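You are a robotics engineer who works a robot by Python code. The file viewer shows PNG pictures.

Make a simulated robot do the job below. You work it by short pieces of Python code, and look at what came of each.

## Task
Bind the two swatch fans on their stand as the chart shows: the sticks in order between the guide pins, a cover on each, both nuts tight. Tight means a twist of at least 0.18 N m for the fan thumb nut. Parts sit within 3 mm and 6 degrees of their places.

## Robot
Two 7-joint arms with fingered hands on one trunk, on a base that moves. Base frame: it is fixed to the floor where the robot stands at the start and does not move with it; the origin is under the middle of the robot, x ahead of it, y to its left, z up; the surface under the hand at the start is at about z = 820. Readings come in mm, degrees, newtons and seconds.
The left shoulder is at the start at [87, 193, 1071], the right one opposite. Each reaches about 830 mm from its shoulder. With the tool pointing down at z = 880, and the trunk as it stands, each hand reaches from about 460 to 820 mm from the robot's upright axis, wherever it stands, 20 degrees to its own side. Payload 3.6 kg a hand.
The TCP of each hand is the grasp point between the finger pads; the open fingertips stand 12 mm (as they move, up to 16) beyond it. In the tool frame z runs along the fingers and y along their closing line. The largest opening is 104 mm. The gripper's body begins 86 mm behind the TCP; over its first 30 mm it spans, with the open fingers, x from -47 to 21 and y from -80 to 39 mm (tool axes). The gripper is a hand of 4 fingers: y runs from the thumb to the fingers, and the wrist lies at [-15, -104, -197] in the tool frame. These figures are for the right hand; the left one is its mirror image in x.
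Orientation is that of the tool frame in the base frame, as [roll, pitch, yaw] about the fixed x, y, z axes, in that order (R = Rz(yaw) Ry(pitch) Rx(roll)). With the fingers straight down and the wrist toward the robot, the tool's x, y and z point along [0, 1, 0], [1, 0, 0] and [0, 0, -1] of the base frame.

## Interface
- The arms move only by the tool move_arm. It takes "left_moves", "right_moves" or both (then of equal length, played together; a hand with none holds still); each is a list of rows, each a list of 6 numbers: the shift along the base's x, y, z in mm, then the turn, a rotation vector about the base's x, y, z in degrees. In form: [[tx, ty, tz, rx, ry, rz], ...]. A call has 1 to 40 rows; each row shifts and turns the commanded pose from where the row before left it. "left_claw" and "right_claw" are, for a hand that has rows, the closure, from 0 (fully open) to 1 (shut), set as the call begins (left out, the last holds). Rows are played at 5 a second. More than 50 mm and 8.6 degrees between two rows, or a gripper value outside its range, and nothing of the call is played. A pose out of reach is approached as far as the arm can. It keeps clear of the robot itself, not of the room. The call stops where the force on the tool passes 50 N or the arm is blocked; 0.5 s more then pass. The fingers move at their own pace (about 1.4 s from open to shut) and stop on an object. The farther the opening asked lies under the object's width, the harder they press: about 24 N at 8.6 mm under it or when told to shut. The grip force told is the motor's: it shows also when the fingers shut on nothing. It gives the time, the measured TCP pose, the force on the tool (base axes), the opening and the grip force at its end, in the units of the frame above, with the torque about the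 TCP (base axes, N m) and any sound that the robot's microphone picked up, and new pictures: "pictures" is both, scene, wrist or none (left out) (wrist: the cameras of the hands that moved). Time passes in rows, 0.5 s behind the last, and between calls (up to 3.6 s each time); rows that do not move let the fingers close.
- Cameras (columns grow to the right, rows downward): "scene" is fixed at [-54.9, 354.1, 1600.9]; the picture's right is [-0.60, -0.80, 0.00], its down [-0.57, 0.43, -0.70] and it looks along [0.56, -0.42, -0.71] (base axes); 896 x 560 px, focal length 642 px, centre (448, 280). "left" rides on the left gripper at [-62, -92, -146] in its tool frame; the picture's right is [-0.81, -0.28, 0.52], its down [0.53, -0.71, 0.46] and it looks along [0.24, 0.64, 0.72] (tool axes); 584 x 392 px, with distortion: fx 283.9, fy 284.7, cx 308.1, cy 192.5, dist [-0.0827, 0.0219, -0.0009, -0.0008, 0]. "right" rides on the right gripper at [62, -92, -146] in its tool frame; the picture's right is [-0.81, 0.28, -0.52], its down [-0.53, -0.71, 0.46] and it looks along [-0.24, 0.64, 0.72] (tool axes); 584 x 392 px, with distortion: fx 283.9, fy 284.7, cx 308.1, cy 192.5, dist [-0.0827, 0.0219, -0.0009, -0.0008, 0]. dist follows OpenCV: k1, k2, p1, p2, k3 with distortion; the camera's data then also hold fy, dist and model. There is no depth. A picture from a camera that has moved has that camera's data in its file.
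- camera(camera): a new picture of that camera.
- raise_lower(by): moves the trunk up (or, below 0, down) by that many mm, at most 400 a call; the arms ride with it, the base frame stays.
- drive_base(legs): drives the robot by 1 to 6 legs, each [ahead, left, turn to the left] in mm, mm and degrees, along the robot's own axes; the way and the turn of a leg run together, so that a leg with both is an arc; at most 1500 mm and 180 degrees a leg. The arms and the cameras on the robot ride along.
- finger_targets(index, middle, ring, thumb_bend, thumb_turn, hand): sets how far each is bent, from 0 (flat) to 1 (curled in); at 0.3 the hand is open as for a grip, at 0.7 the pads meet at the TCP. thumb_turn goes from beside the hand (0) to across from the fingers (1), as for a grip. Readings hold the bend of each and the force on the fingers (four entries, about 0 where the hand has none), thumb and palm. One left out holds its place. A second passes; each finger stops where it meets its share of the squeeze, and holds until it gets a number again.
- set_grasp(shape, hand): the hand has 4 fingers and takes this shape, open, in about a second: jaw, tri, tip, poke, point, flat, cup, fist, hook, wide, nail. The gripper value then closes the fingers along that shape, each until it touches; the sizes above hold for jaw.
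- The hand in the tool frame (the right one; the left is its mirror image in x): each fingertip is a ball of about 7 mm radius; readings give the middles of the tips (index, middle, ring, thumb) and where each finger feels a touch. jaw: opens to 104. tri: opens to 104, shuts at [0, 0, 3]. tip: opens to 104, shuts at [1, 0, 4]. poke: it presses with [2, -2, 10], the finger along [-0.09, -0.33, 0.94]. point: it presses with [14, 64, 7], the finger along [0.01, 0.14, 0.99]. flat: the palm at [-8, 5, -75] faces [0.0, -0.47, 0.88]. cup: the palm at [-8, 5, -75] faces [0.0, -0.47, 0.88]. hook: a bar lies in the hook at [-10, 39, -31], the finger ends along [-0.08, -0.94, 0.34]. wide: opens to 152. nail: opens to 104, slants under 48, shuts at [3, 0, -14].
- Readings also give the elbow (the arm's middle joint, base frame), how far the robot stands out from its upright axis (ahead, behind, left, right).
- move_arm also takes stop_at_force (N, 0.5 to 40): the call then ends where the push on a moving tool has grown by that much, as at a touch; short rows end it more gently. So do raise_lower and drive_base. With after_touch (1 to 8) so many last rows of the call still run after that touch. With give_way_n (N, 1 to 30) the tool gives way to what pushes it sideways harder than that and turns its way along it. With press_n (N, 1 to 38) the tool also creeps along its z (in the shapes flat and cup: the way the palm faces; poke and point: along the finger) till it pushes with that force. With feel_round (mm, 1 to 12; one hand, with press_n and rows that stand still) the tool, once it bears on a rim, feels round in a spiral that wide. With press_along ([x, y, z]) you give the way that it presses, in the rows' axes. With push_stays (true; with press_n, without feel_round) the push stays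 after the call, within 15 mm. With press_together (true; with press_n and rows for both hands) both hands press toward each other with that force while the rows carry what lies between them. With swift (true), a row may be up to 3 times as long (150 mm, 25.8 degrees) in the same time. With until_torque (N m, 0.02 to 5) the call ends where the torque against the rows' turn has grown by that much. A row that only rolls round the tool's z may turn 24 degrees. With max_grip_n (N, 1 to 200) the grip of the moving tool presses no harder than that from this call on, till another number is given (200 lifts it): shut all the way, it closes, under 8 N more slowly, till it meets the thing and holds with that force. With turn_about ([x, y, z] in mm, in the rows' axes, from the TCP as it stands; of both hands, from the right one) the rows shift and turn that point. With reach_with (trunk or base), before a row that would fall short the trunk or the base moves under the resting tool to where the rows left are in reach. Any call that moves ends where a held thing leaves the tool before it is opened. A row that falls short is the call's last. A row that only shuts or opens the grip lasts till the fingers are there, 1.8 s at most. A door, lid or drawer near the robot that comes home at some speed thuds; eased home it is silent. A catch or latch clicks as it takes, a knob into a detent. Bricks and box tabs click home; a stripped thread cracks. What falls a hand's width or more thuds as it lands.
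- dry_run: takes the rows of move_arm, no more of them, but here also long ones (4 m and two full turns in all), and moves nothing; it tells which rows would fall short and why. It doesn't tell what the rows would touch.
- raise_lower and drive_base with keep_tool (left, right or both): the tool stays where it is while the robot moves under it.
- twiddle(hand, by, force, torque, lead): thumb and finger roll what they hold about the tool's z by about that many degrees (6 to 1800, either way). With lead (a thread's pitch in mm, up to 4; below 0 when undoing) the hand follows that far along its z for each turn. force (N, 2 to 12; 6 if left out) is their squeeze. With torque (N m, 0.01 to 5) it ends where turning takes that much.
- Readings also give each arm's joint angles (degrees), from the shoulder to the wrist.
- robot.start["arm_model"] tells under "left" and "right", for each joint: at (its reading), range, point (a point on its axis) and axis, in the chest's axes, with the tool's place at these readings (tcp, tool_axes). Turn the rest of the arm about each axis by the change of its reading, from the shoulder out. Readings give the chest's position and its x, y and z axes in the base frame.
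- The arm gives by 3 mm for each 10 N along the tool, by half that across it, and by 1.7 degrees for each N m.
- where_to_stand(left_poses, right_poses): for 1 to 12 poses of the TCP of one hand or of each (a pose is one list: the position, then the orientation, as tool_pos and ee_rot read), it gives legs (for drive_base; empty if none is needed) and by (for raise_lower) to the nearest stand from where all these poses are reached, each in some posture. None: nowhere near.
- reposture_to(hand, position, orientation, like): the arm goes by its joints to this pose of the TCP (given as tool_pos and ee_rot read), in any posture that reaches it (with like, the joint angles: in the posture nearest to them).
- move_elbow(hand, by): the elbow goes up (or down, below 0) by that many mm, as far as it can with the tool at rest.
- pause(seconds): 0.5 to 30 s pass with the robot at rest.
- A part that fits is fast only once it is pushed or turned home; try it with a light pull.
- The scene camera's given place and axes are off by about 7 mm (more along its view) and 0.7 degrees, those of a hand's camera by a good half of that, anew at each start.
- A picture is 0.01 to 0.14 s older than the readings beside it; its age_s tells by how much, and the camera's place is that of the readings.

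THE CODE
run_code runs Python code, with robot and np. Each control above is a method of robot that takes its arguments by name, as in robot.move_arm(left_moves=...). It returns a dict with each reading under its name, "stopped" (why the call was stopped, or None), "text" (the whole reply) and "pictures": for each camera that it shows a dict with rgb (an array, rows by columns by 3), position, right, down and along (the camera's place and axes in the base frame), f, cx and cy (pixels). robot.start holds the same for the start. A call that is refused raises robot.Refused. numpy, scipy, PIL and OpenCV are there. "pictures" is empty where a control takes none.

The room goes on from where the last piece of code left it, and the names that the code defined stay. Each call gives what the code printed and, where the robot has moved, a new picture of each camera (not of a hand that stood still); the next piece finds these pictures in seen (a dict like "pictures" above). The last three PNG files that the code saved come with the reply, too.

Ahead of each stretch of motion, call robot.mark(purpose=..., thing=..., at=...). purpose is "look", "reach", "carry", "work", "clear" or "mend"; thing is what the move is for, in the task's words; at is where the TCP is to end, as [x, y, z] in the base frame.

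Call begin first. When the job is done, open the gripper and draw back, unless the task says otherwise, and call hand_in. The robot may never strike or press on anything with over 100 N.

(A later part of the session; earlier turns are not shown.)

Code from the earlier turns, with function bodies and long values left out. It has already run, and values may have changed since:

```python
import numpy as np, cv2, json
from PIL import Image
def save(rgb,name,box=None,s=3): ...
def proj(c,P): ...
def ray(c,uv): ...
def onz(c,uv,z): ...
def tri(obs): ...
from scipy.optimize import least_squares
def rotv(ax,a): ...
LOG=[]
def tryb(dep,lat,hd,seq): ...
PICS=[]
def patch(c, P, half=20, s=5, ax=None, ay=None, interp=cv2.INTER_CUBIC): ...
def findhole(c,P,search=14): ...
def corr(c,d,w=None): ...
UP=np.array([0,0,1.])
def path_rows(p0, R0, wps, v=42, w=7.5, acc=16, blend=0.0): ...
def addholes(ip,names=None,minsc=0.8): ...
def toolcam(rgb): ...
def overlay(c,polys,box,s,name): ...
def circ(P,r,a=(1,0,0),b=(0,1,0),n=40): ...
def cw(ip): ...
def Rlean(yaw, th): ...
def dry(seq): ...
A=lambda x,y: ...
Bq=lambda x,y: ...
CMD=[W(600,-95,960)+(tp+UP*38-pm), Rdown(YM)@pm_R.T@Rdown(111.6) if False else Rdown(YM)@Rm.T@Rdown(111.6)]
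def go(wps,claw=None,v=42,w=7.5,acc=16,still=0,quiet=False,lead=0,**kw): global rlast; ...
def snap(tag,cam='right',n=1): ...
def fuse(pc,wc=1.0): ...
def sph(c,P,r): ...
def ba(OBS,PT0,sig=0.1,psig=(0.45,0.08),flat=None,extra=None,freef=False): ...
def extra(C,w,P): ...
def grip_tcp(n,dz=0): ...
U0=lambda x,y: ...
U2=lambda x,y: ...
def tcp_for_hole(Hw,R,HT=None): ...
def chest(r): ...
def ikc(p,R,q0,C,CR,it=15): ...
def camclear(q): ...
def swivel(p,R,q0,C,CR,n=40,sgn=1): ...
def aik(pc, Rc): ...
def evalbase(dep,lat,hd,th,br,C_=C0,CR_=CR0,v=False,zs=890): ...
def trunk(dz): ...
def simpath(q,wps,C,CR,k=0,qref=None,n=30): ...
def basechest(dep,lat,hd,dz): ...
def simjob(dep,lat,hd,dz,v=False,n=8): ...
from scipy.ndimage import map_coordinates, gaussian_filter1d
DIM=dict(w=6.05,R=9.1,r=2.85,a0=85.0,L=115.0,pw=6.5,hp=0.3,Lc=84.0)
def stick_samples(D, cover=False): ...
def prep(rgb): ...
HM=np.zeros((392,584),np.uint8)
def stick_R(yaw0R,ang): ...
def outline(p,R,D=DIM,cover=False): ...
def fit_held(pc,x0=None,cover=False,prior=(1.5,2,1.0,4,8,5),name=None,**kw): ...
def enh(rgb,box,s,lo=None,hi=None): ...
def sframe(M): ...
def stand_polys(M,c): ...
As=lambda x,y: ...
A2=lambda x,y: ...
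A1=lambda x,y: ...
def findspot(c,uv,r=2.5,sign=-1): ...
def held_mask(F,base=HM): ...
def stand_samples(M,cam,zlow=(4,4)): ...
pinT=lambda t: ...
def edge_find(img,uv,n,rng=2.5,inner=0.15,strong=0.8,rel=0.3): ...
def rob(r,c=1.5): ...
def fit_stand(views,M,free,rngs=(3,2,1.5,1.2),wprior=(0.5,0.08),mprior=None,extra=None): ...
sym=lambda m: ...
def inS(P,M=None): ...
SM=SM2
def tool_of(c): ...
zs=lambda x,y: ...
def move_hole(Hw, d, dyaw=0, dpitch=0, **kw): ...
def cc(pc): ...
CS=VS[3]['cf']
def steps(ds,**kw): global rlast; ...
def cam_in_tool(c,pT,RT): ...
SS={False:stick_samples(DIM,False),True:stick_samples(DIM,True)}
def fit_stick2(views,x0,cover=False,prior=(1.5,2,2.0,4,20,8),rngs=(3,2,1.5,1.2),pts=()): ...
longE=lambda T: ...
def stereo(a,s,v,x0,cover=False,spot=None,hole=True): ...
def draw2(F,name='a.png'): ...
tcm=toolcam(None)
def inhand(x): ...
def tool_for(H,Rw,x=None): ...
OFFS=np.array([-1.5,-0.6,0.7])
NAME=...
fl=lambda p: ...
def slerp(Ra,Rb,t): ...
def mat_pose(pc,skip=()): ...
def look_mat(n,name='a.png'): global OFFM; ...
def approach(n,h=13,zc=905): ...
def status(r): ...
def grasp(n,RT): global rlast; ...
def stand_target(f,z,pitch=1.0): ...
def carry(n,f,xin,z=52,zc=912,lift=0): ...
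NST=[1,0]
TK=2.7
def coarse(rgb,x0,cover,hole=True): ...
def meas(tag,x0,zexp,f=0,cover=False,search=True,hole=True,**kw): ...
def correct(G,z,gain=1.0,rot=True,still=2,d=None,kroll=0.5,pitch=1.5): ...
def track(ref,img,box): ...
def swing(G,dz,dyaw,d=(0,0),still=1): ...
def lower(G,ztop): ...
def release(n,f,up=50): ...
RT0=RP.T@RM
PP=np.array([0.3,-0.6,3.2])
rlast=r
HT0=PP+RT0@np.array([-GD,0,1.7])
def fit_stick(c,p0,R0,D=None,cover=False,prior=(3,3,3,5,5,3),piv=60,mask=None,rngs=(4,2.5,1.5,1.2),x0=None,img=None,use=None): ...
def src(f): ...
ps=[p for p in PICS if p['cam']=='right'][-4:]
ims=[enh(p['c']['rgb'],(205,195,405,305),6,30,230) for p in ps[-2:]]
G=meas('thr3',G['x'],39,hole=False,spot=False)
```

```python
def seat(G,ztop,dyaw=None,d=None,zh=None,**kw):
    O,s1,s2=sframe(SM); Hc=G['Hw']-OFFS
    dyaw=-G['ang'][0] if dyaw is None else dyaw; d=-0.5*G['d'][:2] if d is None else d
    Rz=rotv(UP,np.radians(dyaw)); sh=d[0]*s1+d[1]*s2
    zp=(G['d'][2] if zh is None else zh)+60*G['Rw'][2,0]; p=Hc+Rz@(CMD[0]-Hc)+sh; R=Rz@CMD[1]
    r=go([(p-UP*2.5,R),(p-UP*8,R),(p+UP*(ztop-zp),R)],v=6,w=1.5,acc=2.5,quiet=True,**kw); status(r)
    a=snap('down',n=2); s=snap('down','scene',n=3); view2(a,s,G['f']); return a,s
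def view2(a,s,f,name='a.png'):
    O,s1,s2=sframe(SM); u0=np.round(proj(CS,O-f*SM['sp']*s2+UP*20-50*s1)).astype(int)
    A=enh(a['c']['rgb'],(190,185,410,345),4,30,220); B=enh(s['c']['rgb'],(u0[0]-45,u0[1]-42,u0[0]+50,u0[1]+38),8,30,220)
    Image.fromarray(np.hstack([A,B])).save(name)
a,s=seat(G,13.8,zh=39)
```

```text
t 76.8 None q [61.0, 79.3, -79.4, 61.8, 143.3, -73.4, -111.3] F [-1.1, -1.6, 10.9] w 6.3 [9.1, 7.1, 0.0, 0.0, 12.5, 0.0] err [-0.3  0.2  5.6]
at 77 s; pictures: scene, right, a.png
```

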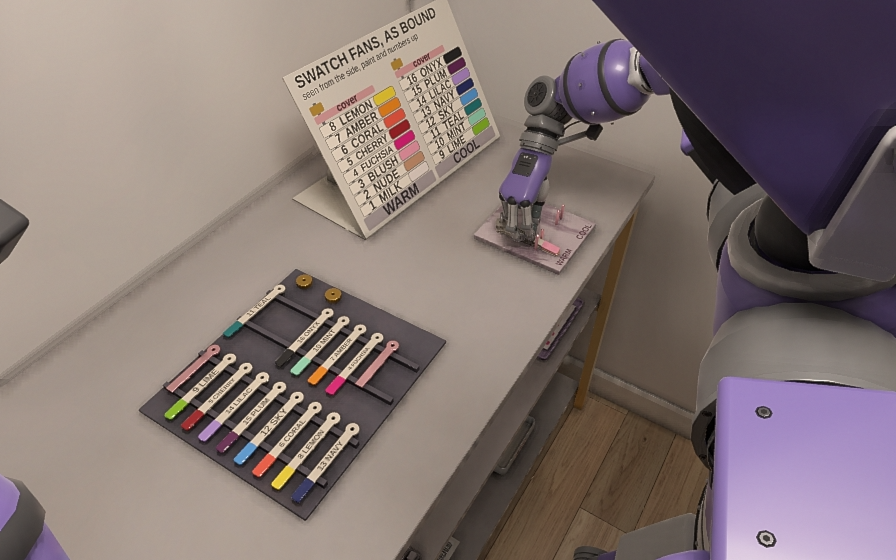

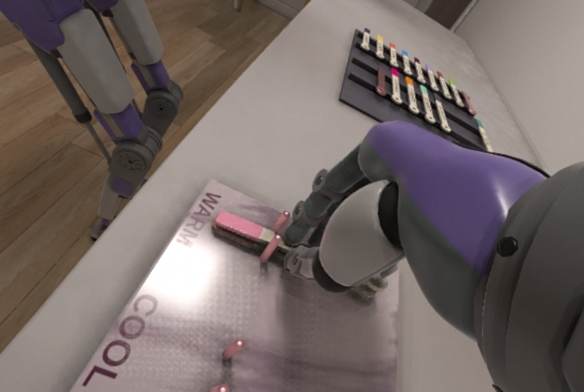

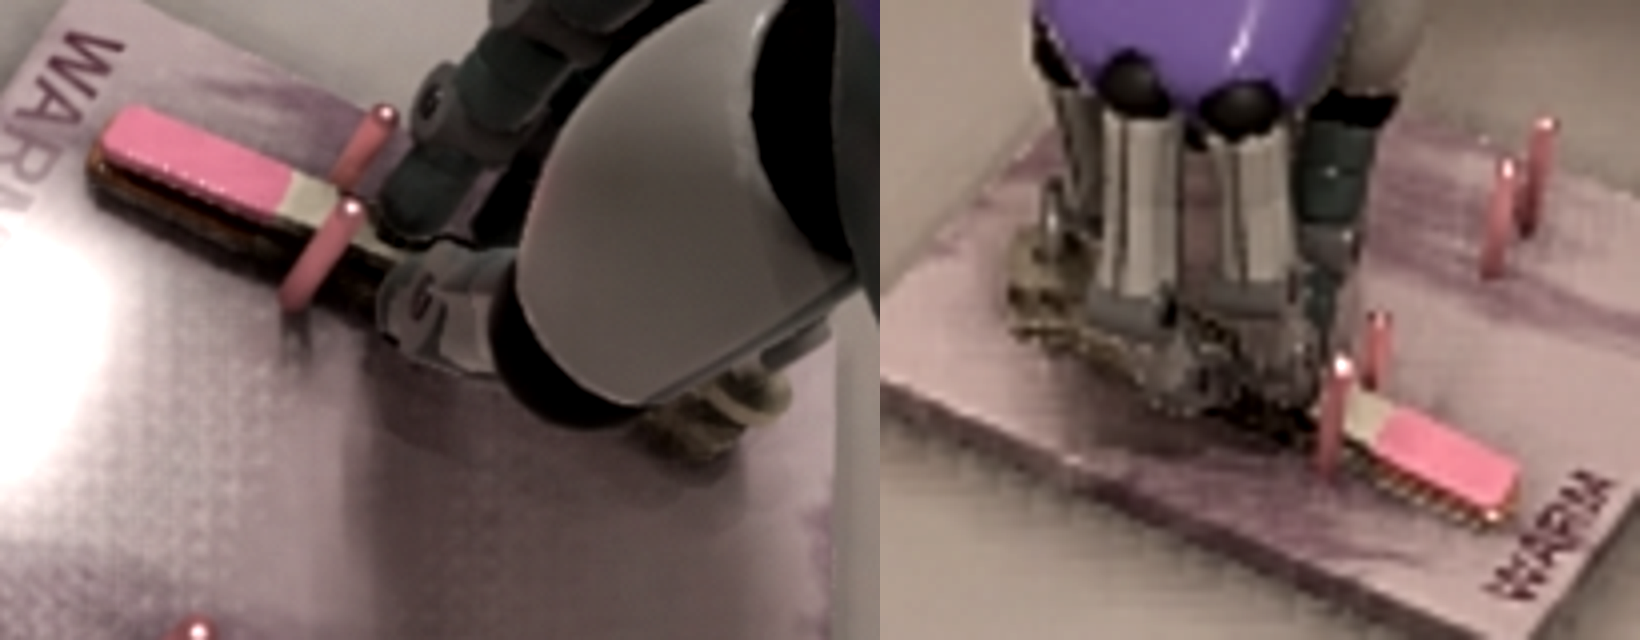

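```python
print(rlast['right_touch'],rlast['right_fingertips'],rlast['right_wrist_torque'],rlast['right_tool_pos'],rlast['right_ee_rot'])
G2=meas('dn3',G['x'],19,hole=False,spot=False,search=False,name='b.png')
save(G2['a']['c']['rgb'],'a.png',(260,200,410,320),8)
```

```text
[[10.3, 4.5, 10.1], [-10.3, 4.9, 3.9], None, [-0.5, -6.0, 3.4]] [[8.7, 5.4, 3.3], [-8.8, 12.0, 4.1], [-25.4, -4.5, -65.6], [1.3, -9.9, 1.6]] [0.07, 0.14, 0.03] [548.0, -260.3, 852.1] [176.0, -9.1, -160.9]
dn3 hole [-0.22 -0.64 19.55] tri  pins 1.37 yaw,endup,roll [-1.5 -4.2 17.1] x [-1.2 -0.4 -6.4  1.5  6.2 21.1] uh [373.68 280.35] w [-0.79  0.67 -0.4  -0.05  0.   -0.19]
at 77 s; pictures: b.png, a.png
```

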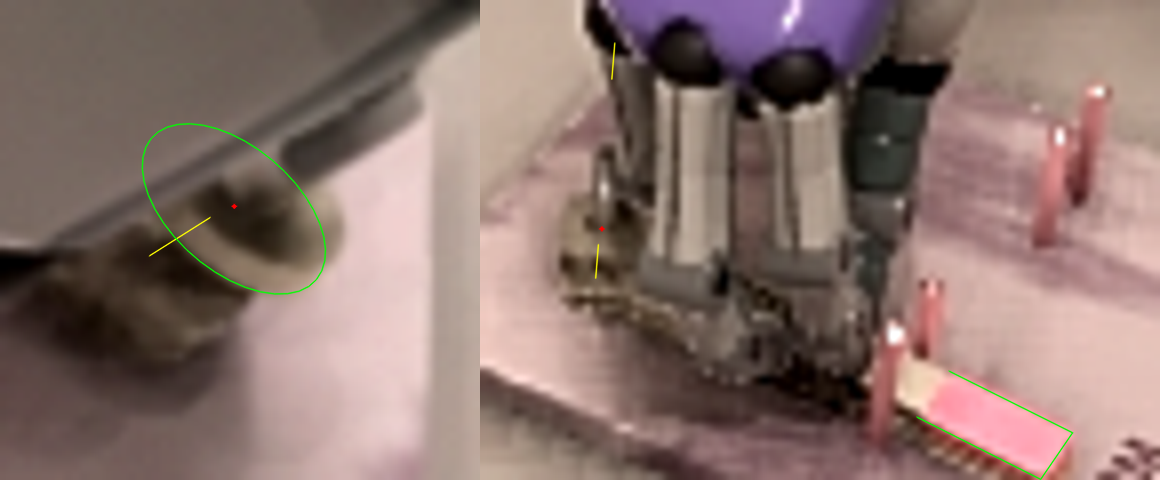

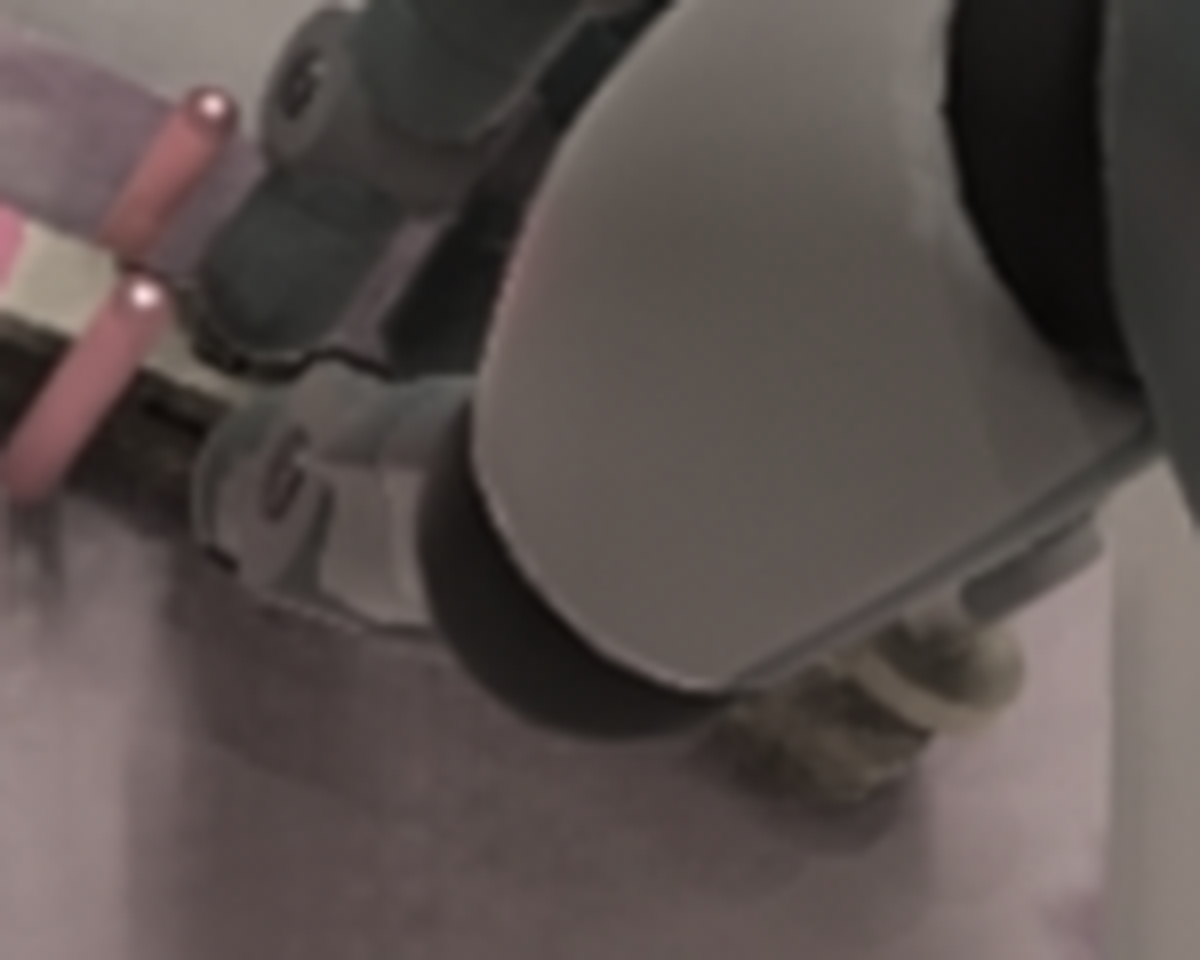

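```python
robot.mark(purpose='clear',thing=NAME['3'],at=fl(CMD[0]+UP*55))
rows=[[0,0,4.,0,0,0],[0,0,1.,0,0,0]]; CMD[0]=CMD[0]+UP*5
tgt=CMD[0]+UP*45; rows+=path_rows(CMD[0],CMD[1],[(tgt,CMD[1])],22,7.5,9); CMD[0]=tgt
r=robot.move_arm(right_moves=rows,right_claw=0.835); rlast=r; status(r); NST[0]+=1
a=snap('rel',n=3); s=snap('rel','scene',n=3); view2(a,s,0); print(NST)
```

```text
t 78.7 None q [63.3, 85.1, -76.6, 69.3, 140.9, -75.0, -105.8] F [0.2, -0.2, -0.6] w 15.0 [0.0, 0.0, 0.1, 0.0, 0.1, 0.1] err [-0.6  1.   0.2]
[3, 0]
at 79 s; pictures: scene, right, a.png
```

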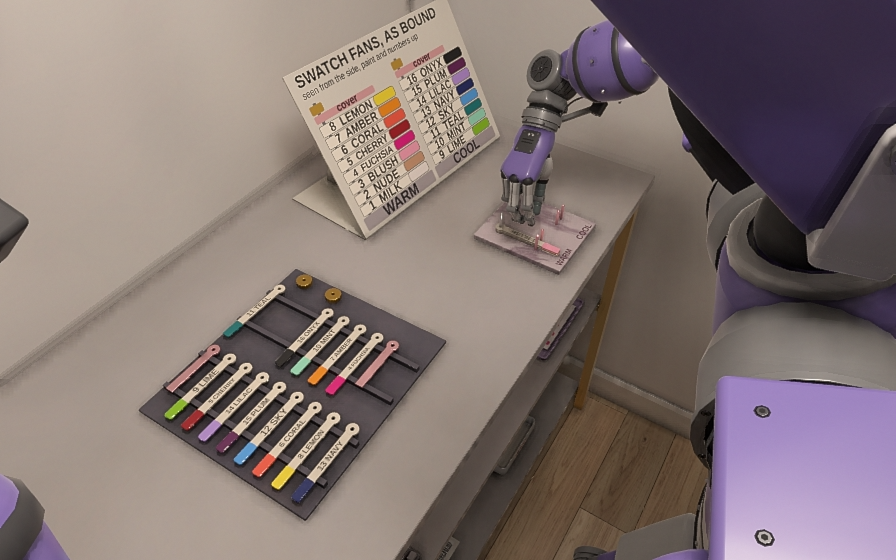

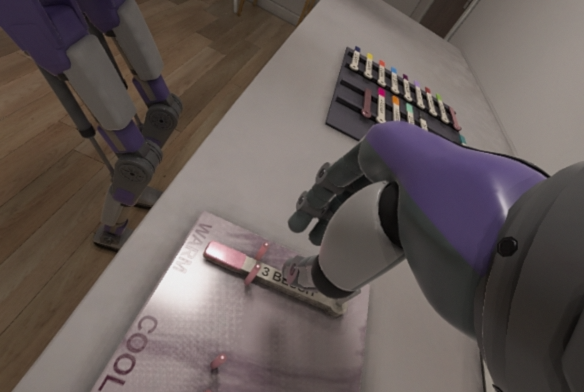

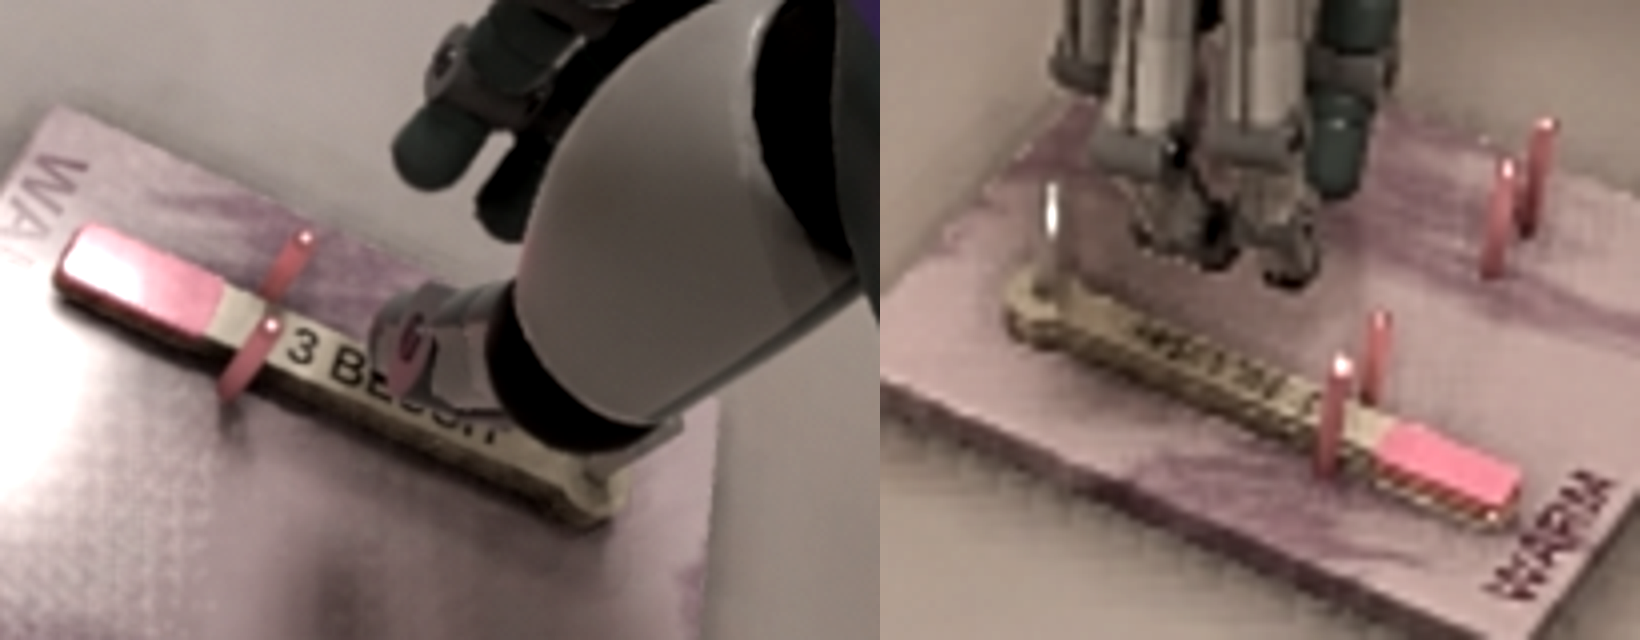

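```python
def stackmask(c,m):
    O,s1,s2=sframe(SM)
    for g in (0,1):
        if NST[g]:
            Og=O-g*SM['sp']*s2
            for z in (0,NST[g]*TK/2,NST[g]*TK):
                q=np.array([Og+a_*s1+b_*s2+UP*z for a_,b_ in ((10,9),(-117,7.5),(-117,-7.5),(10,-9))])
                mm=np.zeros_like(m); cv2.fillPoly(mm,[np.round(proj(c,q)).astype(np.int32)],1)
                for pb in (Og-SM['ag']*s1-SM['sg']*s2,Og):
                    cv2.line(mm,tuple(np.round(proj(c,pb+UP*(0 if pb is not Og else NST[g]*TK+3))).astype(int)),tuple(np.round(proj(c,pb+UP*(33 if pb is not Og else 44))).astype(int)),0,13)
                m|=mm
    return m
def stand_cam(a,use=None):
    fuse(a,0); c=cc(a); m=stackmask(c,HM.copy())
    v=dict(c=c,mask=m,zlow=(4,4),use=use or (lambda t:t in ('far','left','near') or pinT(t)))
    _,rep,_=fit_stand([v],SM,[],rngs=(3,2,1.5,1.2)); return v,rep
v,rep=stand_cam(a); print(v['w'],rep)
O,s1,s2=sframe(SM); H,Rw=stand_target(0,8.1,0)
F=fit_stick(v['cf'],H,Rw,prior=(.3,.8,3,.8,.3,.02),rngs=(2.5,1.5,1.2),use=['hole']); print(F['x'],F['res'])
cs=dict(CS); cs['rgb']=s['c']['rgb']
F2=fit_stick(cs,H,Rw,prior=(.3,.8,3,.8,.3,.02),rngs=(2,1.5,1.2),use=['hole'],mask=np.zeros((560,896),np.uint8)); print(F2['x'],F2['res'])
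ax=[(np.array([O-f*SM['sp']*s2+UP*z for z in (0,44)]),(255,255,0)) for f in (0,1)]
Image.fromarray(np.vstack([overlay(v['cf'],outline(F['p'],F['R'])+ax,(180,215,400,392),5,None),overlay(cs,outline(F2['p'],F2['R'])+ax,(480,190,590,270),10,None)])).save('a.png')
```

```text
[-0.50447234 -1.00916973  1.11874301 -0.08745358  0.06113072 -0.02470471] [{'cap00': (11, 0.12), 'cap01': (11, -0.08), 'cap10': (5, -0.62), 'far': (34, 0.06), 'left': (30, -0.38), 'near': (45, 0.24), 'pin00': (19, -0.09), 'pin01': (20, -0.11), 'pin10': (14, -0.41)}]
[ 0.47520609 -0.21667638  2.86855283 -0.67288975  0.71304049  0.001103  ] {'end': (11, 0.1), 'paint+1': (24, 0.68), 'paint-1': (24, 0.21), 'ring': (25, -0.07), 'side+1': (70, 0.16), 'side-1': (29, -0.02), 'start': (11, 0.23)}
[ 0.2615221   0.38543323  1.34607152 -0.00872206  0.50868055 -0.00039777] {'end': (11, -0.18), 'paint+1': (24, 0.11), 'paint-1': (24, -0.0), 'ring': (32, 0.03), 'side+1': (70, -0.07), 'side-1': (72, 0.03), 'start': (11, -0.05)}
at 79 s; pictures: a.png
```

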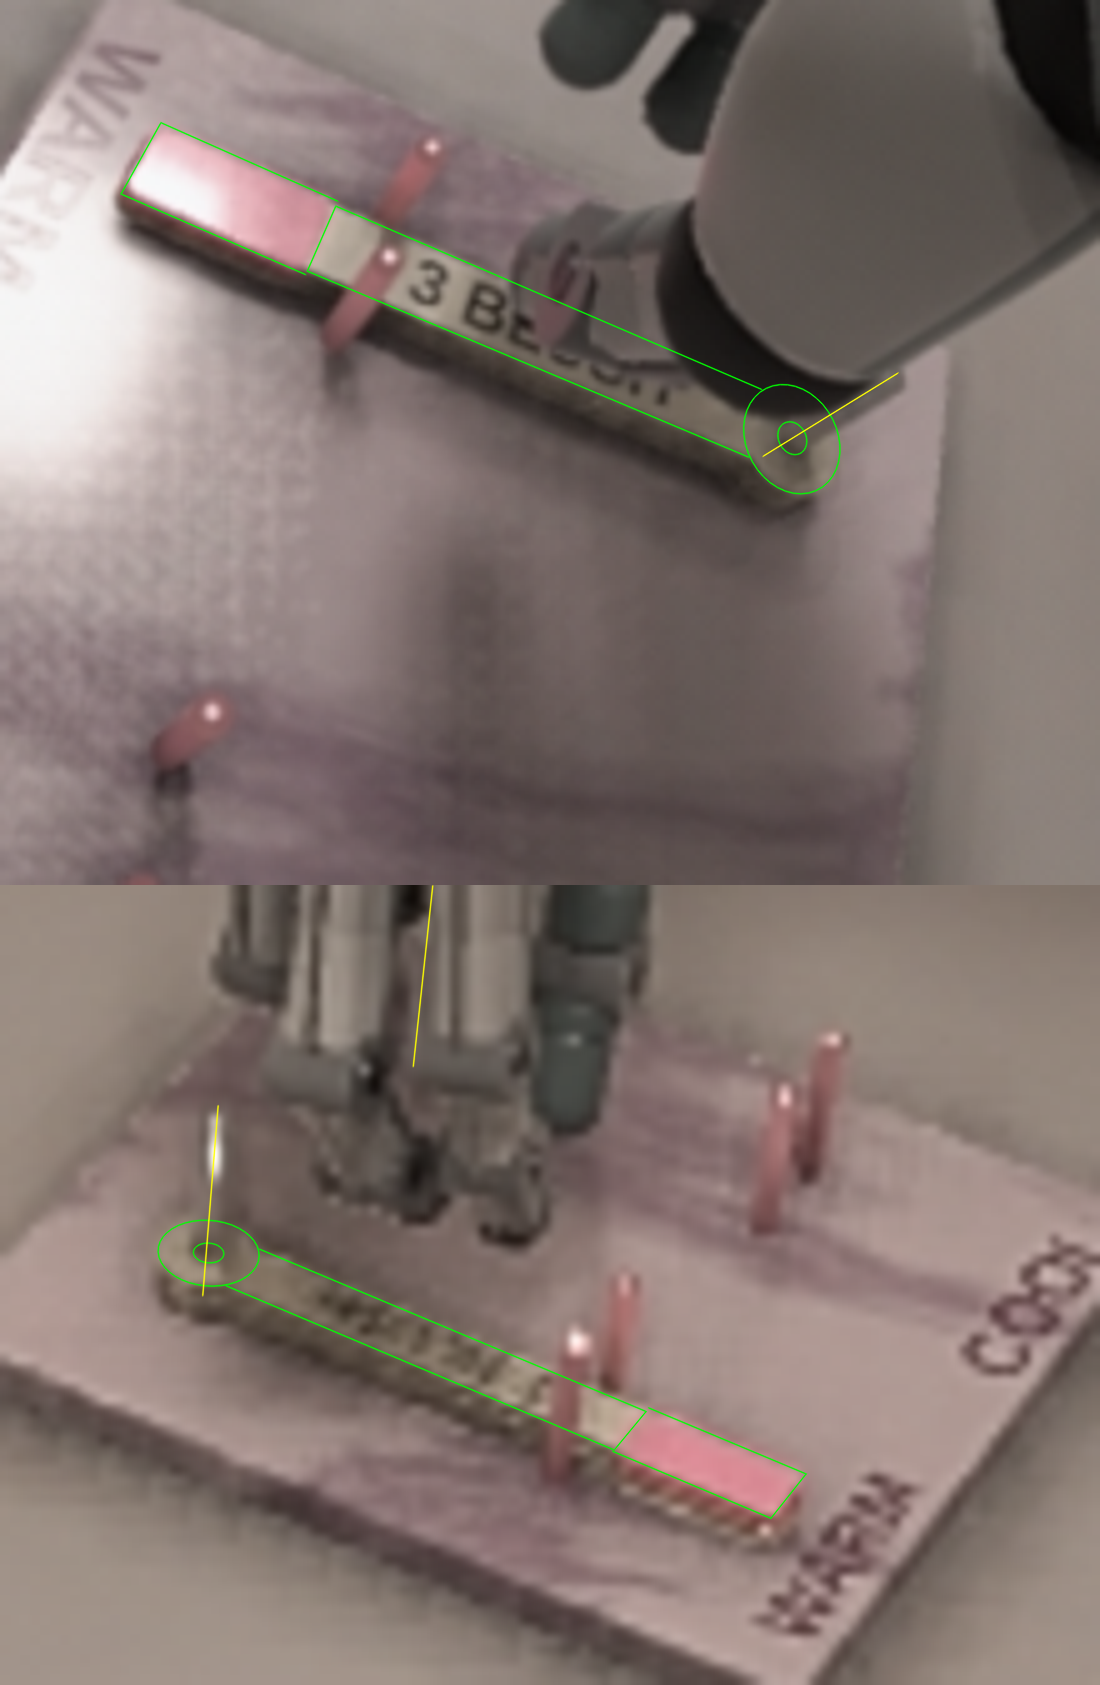

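```python
TK=3.15
def holepx(rgb,p,R,win=5.0,dbg=False):
    # centre of the hole's top rim in the hand picture: the patch that differs from the ring's own colour
    img=rgb.astype(np.float32); u0=proj(tcm,p)
    def disc(rs):
        Q=np.array([[r*np.cos(t),r*np.sin(t),0] for r in rs for t in np.linspace(0,2*np.pi,max(6,int(9*r)),endpoint=False)]); return Q,proj(tcm,p+Q@R.T)-u0
    Qi,di=disc([0.5,1.2,1.8,2.3]); Qo,do=disc([3.7,4.3,5.0])
    g=np.arange(-win,win+.01,.25); GX,GY=np.meshgrid(g,g); U=u0+np.c_[GX.ravel(),GY.ravel()]
    def samp(d,im):
        m=(U[:,None]+d[None]).astype(np.float32); return cv2.remap(im,m[...,0],m[...,1],cv2.INTER_LINEAR)
    I=samp(di,img); Oo=samp(do,img)
    q=U[:,None]+do[None]; vis=((q[...,0]-345)*0.435+(q[...,1]-286)*0.9>1.5).astype(float)
    def feat(c): s=c.sum(-1,keepdims=True)+1e-3; return np.concatenate([np.log(s)/0.22,(c[...,2:3]-c[...,1:2])/s*3/0.07,(c[...,0:1]-c[...,1:2])/s*3/0.07],-1)
    fI,fO=feat(I),feat(Oo); wv=vis[...,None]; ref=(fO*wv).sum(1,keepdims=True)/(wv.sum(1,keepdims=True)+1e-6)
    dI=np.minimum(np.linalg.norm(fI-ref,axis=-1),1.6); dO=np.minimum(np.linalg.norm(fO-ref,axis=-1),1.6)
    sc=dI.mean(1)-((dO*vis).sum(1)+4)/(vis.sum(1)+4)
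    sc=cv2.GaussianBlur(sc.reshape(GX.shape).astype(np.float32),(0,0),1.0); w=np.clip(sc-(sc.max()-0.06),0,None)
    return u0+np.array([(w*GX).sum(),(w*GY).sum()])/w.sum(),float(sc.max())
ims=[]
p_,R_=inhand([-1.2,0,-2.7,2,2.5,5])
for pc in PICS:
    if pc['cam']=='right' and pc['tag'] in('hov3','hov3b','hov3c','hov3d','lift3','grip3'):
        u,sc=holepx(pc['c']['rgb'],p_,R_,6); print(pc['tag'],np.round(u,2),round(sc,2))
        c_=toolcam(np.clip((pc['c']['rgb']-30.)*1.8,0,255).astype(np.uint8)); P_=tcm['position']+ray(tcm,u)*np.linalg.norm(p_-tcm['position'])/np.linalg.norm(ray(tcm,u))
        ims.append(overlay(c_,[(P_,(255,0,0)),(P_+circ([0,0,0],2.8)@R_.T,(0,255,0))],(360,265,390,295),10,None))
Image.fromarray(np.hstack(ims)).save('a.png')
```

```text
grip3 [372.08 280.96] 0.99
lift3 [372.91 280.21] 0.92
hov3 [373.76 281.86] 0.86
hov3b [373.78 281.84] 0.87
hov3c [373.83 278.78] 0.74
hov3d [374.02 278.82] 0.74
at 79 s; pictures: a.png
```

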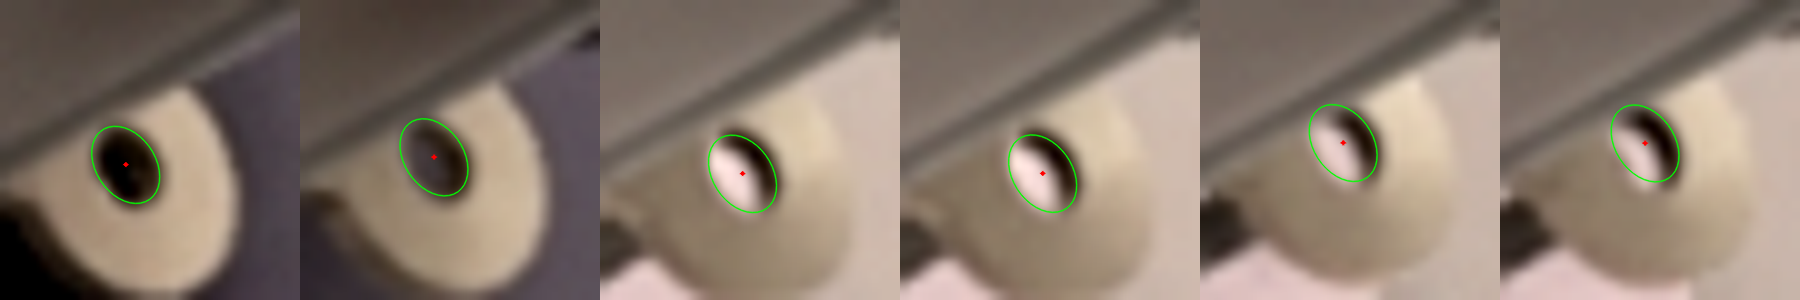

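```python
def stereo2(a,s,v,x0,cover,pts,hole=True):
    pT,RT=tool_of(v['cf']); cs=dict(CS); cs['rgb']=s['c']['rgb']; cs=cam_in_tool(cs,pT,RT); cr=toolcam(a['c']['rgb'])
    pts=[(cs if k=='s' else cr,[0,0,0],u,sg) for k,u,sg in pts]; x0=np.array(x0,float)
    if pts:
        x0=least_squares(lambda x:np.concatenate([(proj(c,inhand(x)[0])-u)/sg for c,q,u,sg in pts]+[(x-x0)/np.array([1,1,1.5,2,2,1])]),x0).x
    V=[dict(c=cr,mask=HM,sel=lambda P,T:(T!='hole')|hole,wt=lambda P,T:np.where(longE(T),np.where(P[:,1]>0,0.2,0.5),1.)),
       dict(c=cs,sel=lambda P,T:(P[:,0]>(70 if not cover else 72))&(T!='start'),wt=lambda P,T:np.where(longE(T),0.35,0.7),ef=dict(strong=3,inner=0,rel=.45))]
    F=fit_stick2(V,x0,cover,pts=pts,rngs=(2.2,1.6,1.2,1.2)); F['Hw']=pT+RT@F['p']; F['Rw']=RT@F['R']; F['cs']=cs; F['cr']=cr
    O,s1,s2=sframe(SM); Rw=F['Rw']; F['ang']=np.degrees([np.arcsin(-Rw[:,0]@s2),np.arcsin(Rw[2,0]),np.arcsin(Rw[2,1])]); return F
def meas(tag,x0,zexp,f=0,cover=False,name='a.png',hole=True,verbose=False,pics=None,search=True,zwin=4):
    global OFFS
    if pics: a,s=pics
    else: a=snap(tag,n=4); s=snap(tag,'scene',n=6)
    fuse(a,0); rgb=a['c']['rgb']
    if search: x0=coarse(rgb,x0,cover,hole)
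    p,R=inhand(x0); uh=proj(tcm,p); sc=0
    if hole: uh,sc=holepx(rgb,p,R,5)
    m=held_mask(dict(p=p,R=R)); cv2.fillPoly(m,[np.array([(338,305),(368,283),(378,290),(346,313)],np.int32)],0); cv2.circle(m,(int(uh[0]-1),int(uh[1]+1)),15,1,-1)
    c=cc(a); zs=NST[f]*TK; O,s1,s2=sframe(SM); Of=O-f*SM['sp']*s2; m=stackmask(c,m)
    v=dict(c=c,mask=m,zlow=(4,4),use=lambda t:t in ('far','post%d'%f,'tip%d'%f) or (t=='shank%d'%f and zs<6) or pinT(t))
    _,rep,_=fit_stand([v],SM,[],rngs=(3,2,1.5,1.2))
    pT,RT=tool_of(v['cf'])
    if not pics: OFFS=pT-CMD[0]
    pts=[]; off=np.array([0,f*SM['sp'],0])
    if hole:
        zz=np.linspace(zexp-zwin,zexp+zwin,41); g=cv2.GaussianBlur(s['c']['rgb'].astype(np.float32).mean(2),(0,0),0.8); g=g-cv2.GaussianBlur(g,(0,0),2.0)
        cand=proj(CS,np.array([onz(v['cf'],uh,O[2]+z) for z in zz])); val=map_coordinates(g,[cand[:,1],cand[:,0]],order=1)
        uvS=findspot(s['c'],cand[np.argmin(val+0.3*np.abs(zz-zexp))],1.6); P,e=tri([(CS,uvS),(v['cf'],uh)]); pts=[('s',uvS,0.08),('r',uh,0.25)]
    G=stereo2(a,s,v,x0,cover,pts,hole); G['uh']=proj(tcm,G['p']); G['v']=v; G['a']=a; G['s']=s; G['f']=f
    G['d']=inS(G['Hw'])+off; G['pin']=inS(G['Hw']+76.6*G['Rw'][:,0])+off
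    if hole: G['tri0']=inS(P)+off; G['e']=e[0]
    print(tag,'hole',np.round(G['d'],2),('tri',np.round(G['tri0'],2).tolist(),np.round(e[0],2).tolist(),round(sc,2)) if hole else '','pins',np.round(G['pin'][1:],1),'ypr',np.round(G['ang'],1),'x',np.round(G['x'],1),'uh',np.round(G['uh'],1),'w',np.round(v['w'],2))
    if verbose: print(rep,G['res'])
    u0=np.round(proj(CS,Of+UP*35)).astype(int); ax=[(np.array([Of+UP*z for z in (zs,zs+10)]),(255,255,0)),(np.array([Of+UP*z for z in (62,72)]),(255,255,0))]
    ce=dict(v['cf']); ce['rgb']=np.clip((rgb-30.)*1.8,0,255).astype(np.uint8); cs=dict(CS); cs['rgb']=np.clip((s['c']['rgb']-30.)*1.6,0,255).astype(np.uint8)
    ol=outline(G['Hw'],G['Rw'],DIM,cover)
    G['im']=np.hstack([overlay(ce,ax+[(G['Hw'],(255,0,0))]+ol[1:2],(345,255,405,315),8,None),overlay(cs,ax+[(G['Hw'],(255,0,0))]+ol[-1:],(u0[0]-15,u0[1]-22,u0[0]+70,u0[1]+38),8,None)])
    if name: Image.fromarray(G['im']).save(name)
    return G
NST[0]=2
def pp(tag): return [[p for p in PICS if p['tag']==tag and p['cam']==k][-1] for k in ('right','scene')]
for tag,z in (('hov3',52),('hov3b',52),('hov3c',48.5),('hov3d',48)):
    G_=meas(tag,[-0.4,-0.4,-1.4,1.9,0.8,3.6],z,pics=pp(tag))
G_=meas('thr3',G_['x'],39,pics=pp('thr3'),hole=False,search=False)
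NST[0]=3
```

```text
hov3 hole [-0.44 -0.97 52.19] ('tri', [-0.56, -1.03, 52.16], [0.03, 0.03], 0.85) pins [ 0.4 51.2] ypr [-1.  -0.7  1.2] x [-1.  -0.2 -2.6  1.   2.8  5.1] uh [374.1 281.8] w [-0.46  0.84 -0.41  0.03  0.07  0.  ]
hov3b hole [-0.43 -1.03 52.16] ('tri', [-0.55, -1.07, 52.14], [0.03, 0.03], 0.86) pins [ 0.4 51.2] ypr [-1.1 -0.7  1.3] x [-1.  -0.2 -2.6  1.   2.8  5.2] uh [374.1 281.8] w [-0.54  0.83 -0.43  0.03  0.07 -0.04]
hov3c hole [ 1.67  2.11 47.43] ('tri', [1.25, 2.17, 47.53], [0.09, 0.09], 0.8) pins [-3.8 53.5] ypr [4.5 4.5 5.8] x [-1.8  2.9  2.4  6.2 -2.9  9.9] uh [374.5 279.3] w [-0.4  -0.   -0.01  0.    0.03 -0.04]
hov3d hole [ 0.11  0.83 47.94] ('tri', [-0.48, 1.1, 48.2], [0.05, 0.05], 0.8) pins [-4.6 53.6] ypr [4.1 4.2 5.1] x [-1.7  2.9  2.3  5.8 -2.5  9.1] uh [374.5 279.7] w [-0.13  0.12 -0.75 -0.03  0.02 -0.02]
thr3 hole [ 0.78 -0.14 40.14]  pins [-5.9 45. ] ypr [4.3 3.7 6.8] x [-2.1  2.7  2.3  6.1 -2.  10.9] uh [375.6 279. ] w [-0.76 -0.21  0.28  0.02  0.01 -0.03]
at 79 s; pictures: a.png
```

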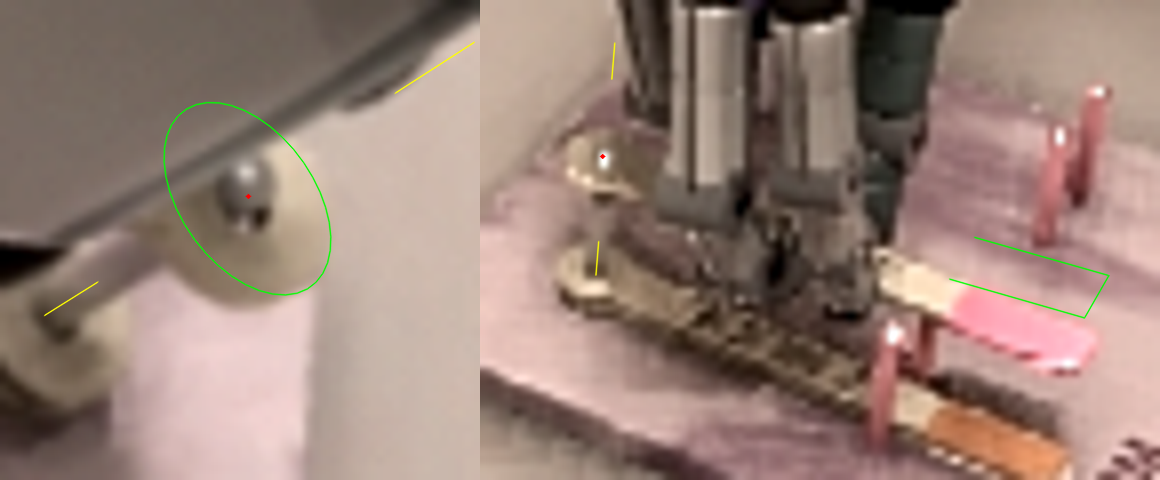

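```python
def grads(rgb,sg=0.9):
    img=cv2.GaussianBlur(rgb.astype(np.float32),(0,0),sg); return cv2.Sobel(img,-1,1,0,ksize=3)/8,cv2.Sobel(img,-1,0,1,ksize=3)/8
def escore(c,g,p,R,P,N,mask=None):
    Wp=p+P@R.T; uv=proj(c,Wp); tg=proj(c,Wp+0.2*np.cross([0,0,1],N)@R.T)-uv; n=np.c_[tg[:,1],-tg[:,0]]; n/=np.linalg.norm(n,axis=1)[:,None]
    ui=np.round(uv).astype(int); ok=np.ones(len(uv),bool) if mask is None else mask[ui[:,1],ui[:,0]]==0; m=uv.astype(np.float32)[None]
    d=cv2.remap(g[0],m[...,0],m[...,1],cv2.INTER_LINEAR)[0]*n[:,:1]+cv2.remap(g[1],m[...,0],m[...,1],cv2.INTER_LINEAR)[0]*n[:,1:]
    lum=d.mean(1); gg=np.sqrt(lum**2+6*((d-lum[:,None])**2).mean(1)); return np.sqrt(gg[ok]).sum()/(ok.sum()+6)
def x_from(p,ang):
    pv=np.array([60,0,-1.5]); R=stick_R(RT0,ang); return np.r_[RT0.T@(p+R@pv-HT0)-pv,ang]
XPIN=np.array([-0.2,-2.6])
def endsearch(cr,cs,x0,cover):
    p,_=inhand(x0); P,N,T=SS[cover]; k=(P[:,0]>66)&~(longE(T)&(P[:,1]>0)); ks=(P[:,0]>72)&(T!='start'); gr,gs=grads(cr['rgb']),grads(cs['rgb'],0.6); best=None
    for yw in np.arange(-8,8.1,0.5):
        for pt in np.arange(-8,10.1,0.5):
            x=x_from(p,[yw,pt,np.clip(x0[5],-3,7)]); pri=((x[1]-XPIN[0])/1.2)**2+((x[2]-XPIN[1])/1.6)**2
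            if pri>9: continue
            R=stick_R(RT0,x[3:6]); sc=escore(cr,gr,p,R,P[k],N[k],HM)+0.7*escore(cs,gs,p,R,P[ks],N[ks])-0.06*pri
            if best is None or sc>best[0]: best=(sc,x)
    return best[1]
def stereo2(a,s,v,x0,cover,pts,hole=True):
    pT,RT=tool_of(v['cf']); cs=dict(CS); cs['rgb']=s['c']['rgb']; cs=cam_in_tool(cs,pT,RT); cr=toolcam(a['c']['rgb'])
    pts=[(cs if k=='s' else cr,[0,0,0],u,sg) for k,u,sg in pts]; x0=np.array(x0,float)
    if pts:
        x0=least_squares(lambda x:np.concatenate([(proj(c,inhand(x)[0])-u)/sg for c,q,u,sg in pts]+[(x-x0)/np.array([1,1,1.5,2,2,1])]),x0).x
        x0=endsearch(cr,cs,x0,cover)
    V=[dict(c=cr,mask=HM,sel=lambda P,T:(T!='hole')|hole,wt=lambda P,T:np.where(longE(T),np.where(P[:,1]>0,0.2,0.5),1.)),
       dict(c=cs,sel=lambda P,T:(P[:,0]>(70 if not cover else 72))&(T!='start'),wt=lambda P,T:np.where(longE(T),0.35,0.7),ef=dict(strong=3,inner=0,rel=.45))]
    F=fit_stick2(V,x0,cover,pts=pts,rngs=(2.2,1.6,1.2,1.2)); F['Hw']=pT+RT@F['p']; F['Rw']=RT@F['R']; F['cs']=cs; F['cr']=cr
    O,s1,s2=sframe(SM); Rw=F['Rw']; F['ang']=np.degrees([np.arcsin(-Rw[:,0]@s2),np.arcsin(Rw[2,0]),np.arcsin(Rw[2,1])]); return F
NST[0]=2
for tag,z in (('hov3',52),('hov3b',52),('hov3c',48.5),('hov3d',48)):
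    G_=meas(tag,[-0.4,-0.4,-1.4,1.9,0.8,3.6],z,pics=pp(tag),search=False)
G_=meas('thr3',G_['x'],39,pics=pp('thr3'),hole=False,search=False)
NST[0]=3
```

```text
hov3 hole [-0.44 -0.97 52.19] ('tri', [-0.57, -1.04, 52.15], [0.04, 0.04], 0.87) pins [ 0.4 51.2] ypr [-1.  -0.7  1.2] x [-1.  -0.2 -2.7  1.   2.8  5.1] uh [374.1 281.8] w [-0.47  0.83 -0.41  0.03  0.07  0.01]
hov3b hole [-0.43 -1.03 52.15] ('tri', [-0.55, -1.07, 52.12], [0.04, 0.04], 0.88) pins [ 0.4 51.2] ypr [-1.1 -0.7  1.3] x [-1.  -0.2 -2.6  1.   2.8  5.2] uh [374.1 281.8] w [-0.55  0.83 -0.44  0.03  0.07 -0.04]
hov3c hole [ 1.34  2.05 47.69] ('tri', [1.24, 2.24, 47.61], [0.08, 0.08], 0.75) pins [ 0.2 47.1] ypr [ 1.4 -0.5  1.6] x [-1.3 -0.  -2.8  3.5  2.3  5.6] uh [374.3 279.1] w [-0.4  -0.   -0.01  0.    0.02 -0.03]
hov3d hole [-0.18  0.71 48.08] ('tri', [-0.45, 1.14, 48.27], [0.02, 0.03], 0.75) pins [-0.6 47.3] ypr [ 1.  -0.6  1.5] x [-1.3  0.  -2.9  3.   2.5  5.4] uh [374.2 279.6] w [-0.12  0.11 -0.72 -0.03  0.02 -0.02]
thr3 hole [-0.1  -0.89 40.96]  pins [-1.6 38.2] ypr [ 0.6 -2.1  1.2] x [-1.2 -0.2 -3.2  2.7  4.   5.2] uh [375.1 279.1] w [-0.75 -0.22  0.34  0.02  0.02 -0.02]
at 79 s; pictures: a.png
```

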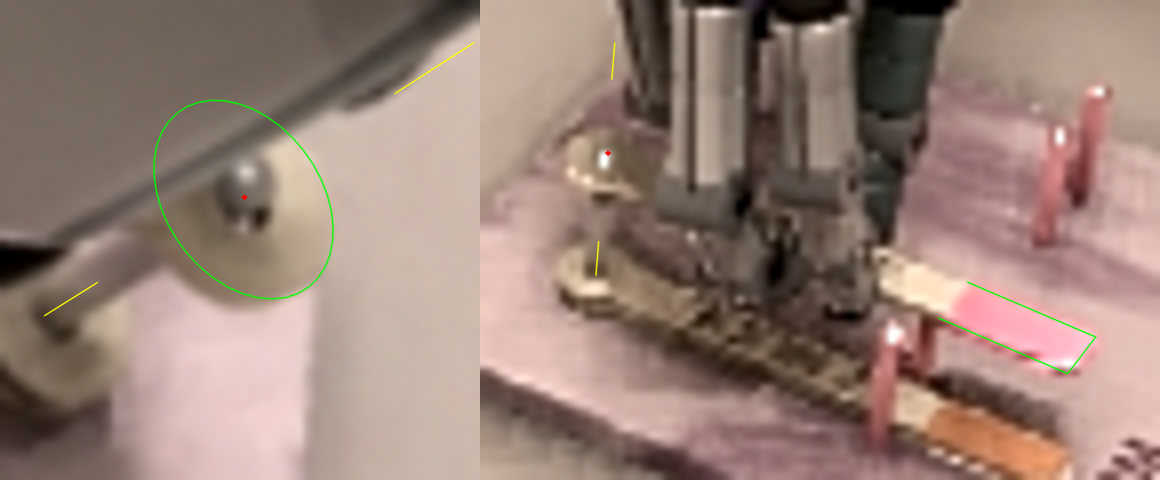

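```python
GD=56.0; HT0=PP+RT0@np.array([-GD,0,1.7])
r=approach('4'); status(r); print(camclear(r['right_joint angles']))
F,RT=look_mat('4')
```

```text
t 82.2 None q [59.3, 44.8, -71.0, 110.2, 15.4, -70.8, 84.8] F [0.8, -0.9, 1.0] w 14.7 [0.1, 0.1, 0.0, 0.1, 0.0, 0.0] err [ 0.3  0.  -0.7]
(np.float64(-85.74657649896879), np.float64(34.96636568606533))
look 4 w [ 0.38  0.4  -0.42  0.08 -0.01 -0.01] [('cR', [-0.8, 5.5])] stick [0.08 0.07 0.01 0.09 0.01 0.  ] rms 0.22 off [ 0.38  0.03 -0.88]
at 82 s; pictures: scene, right, a.png
```

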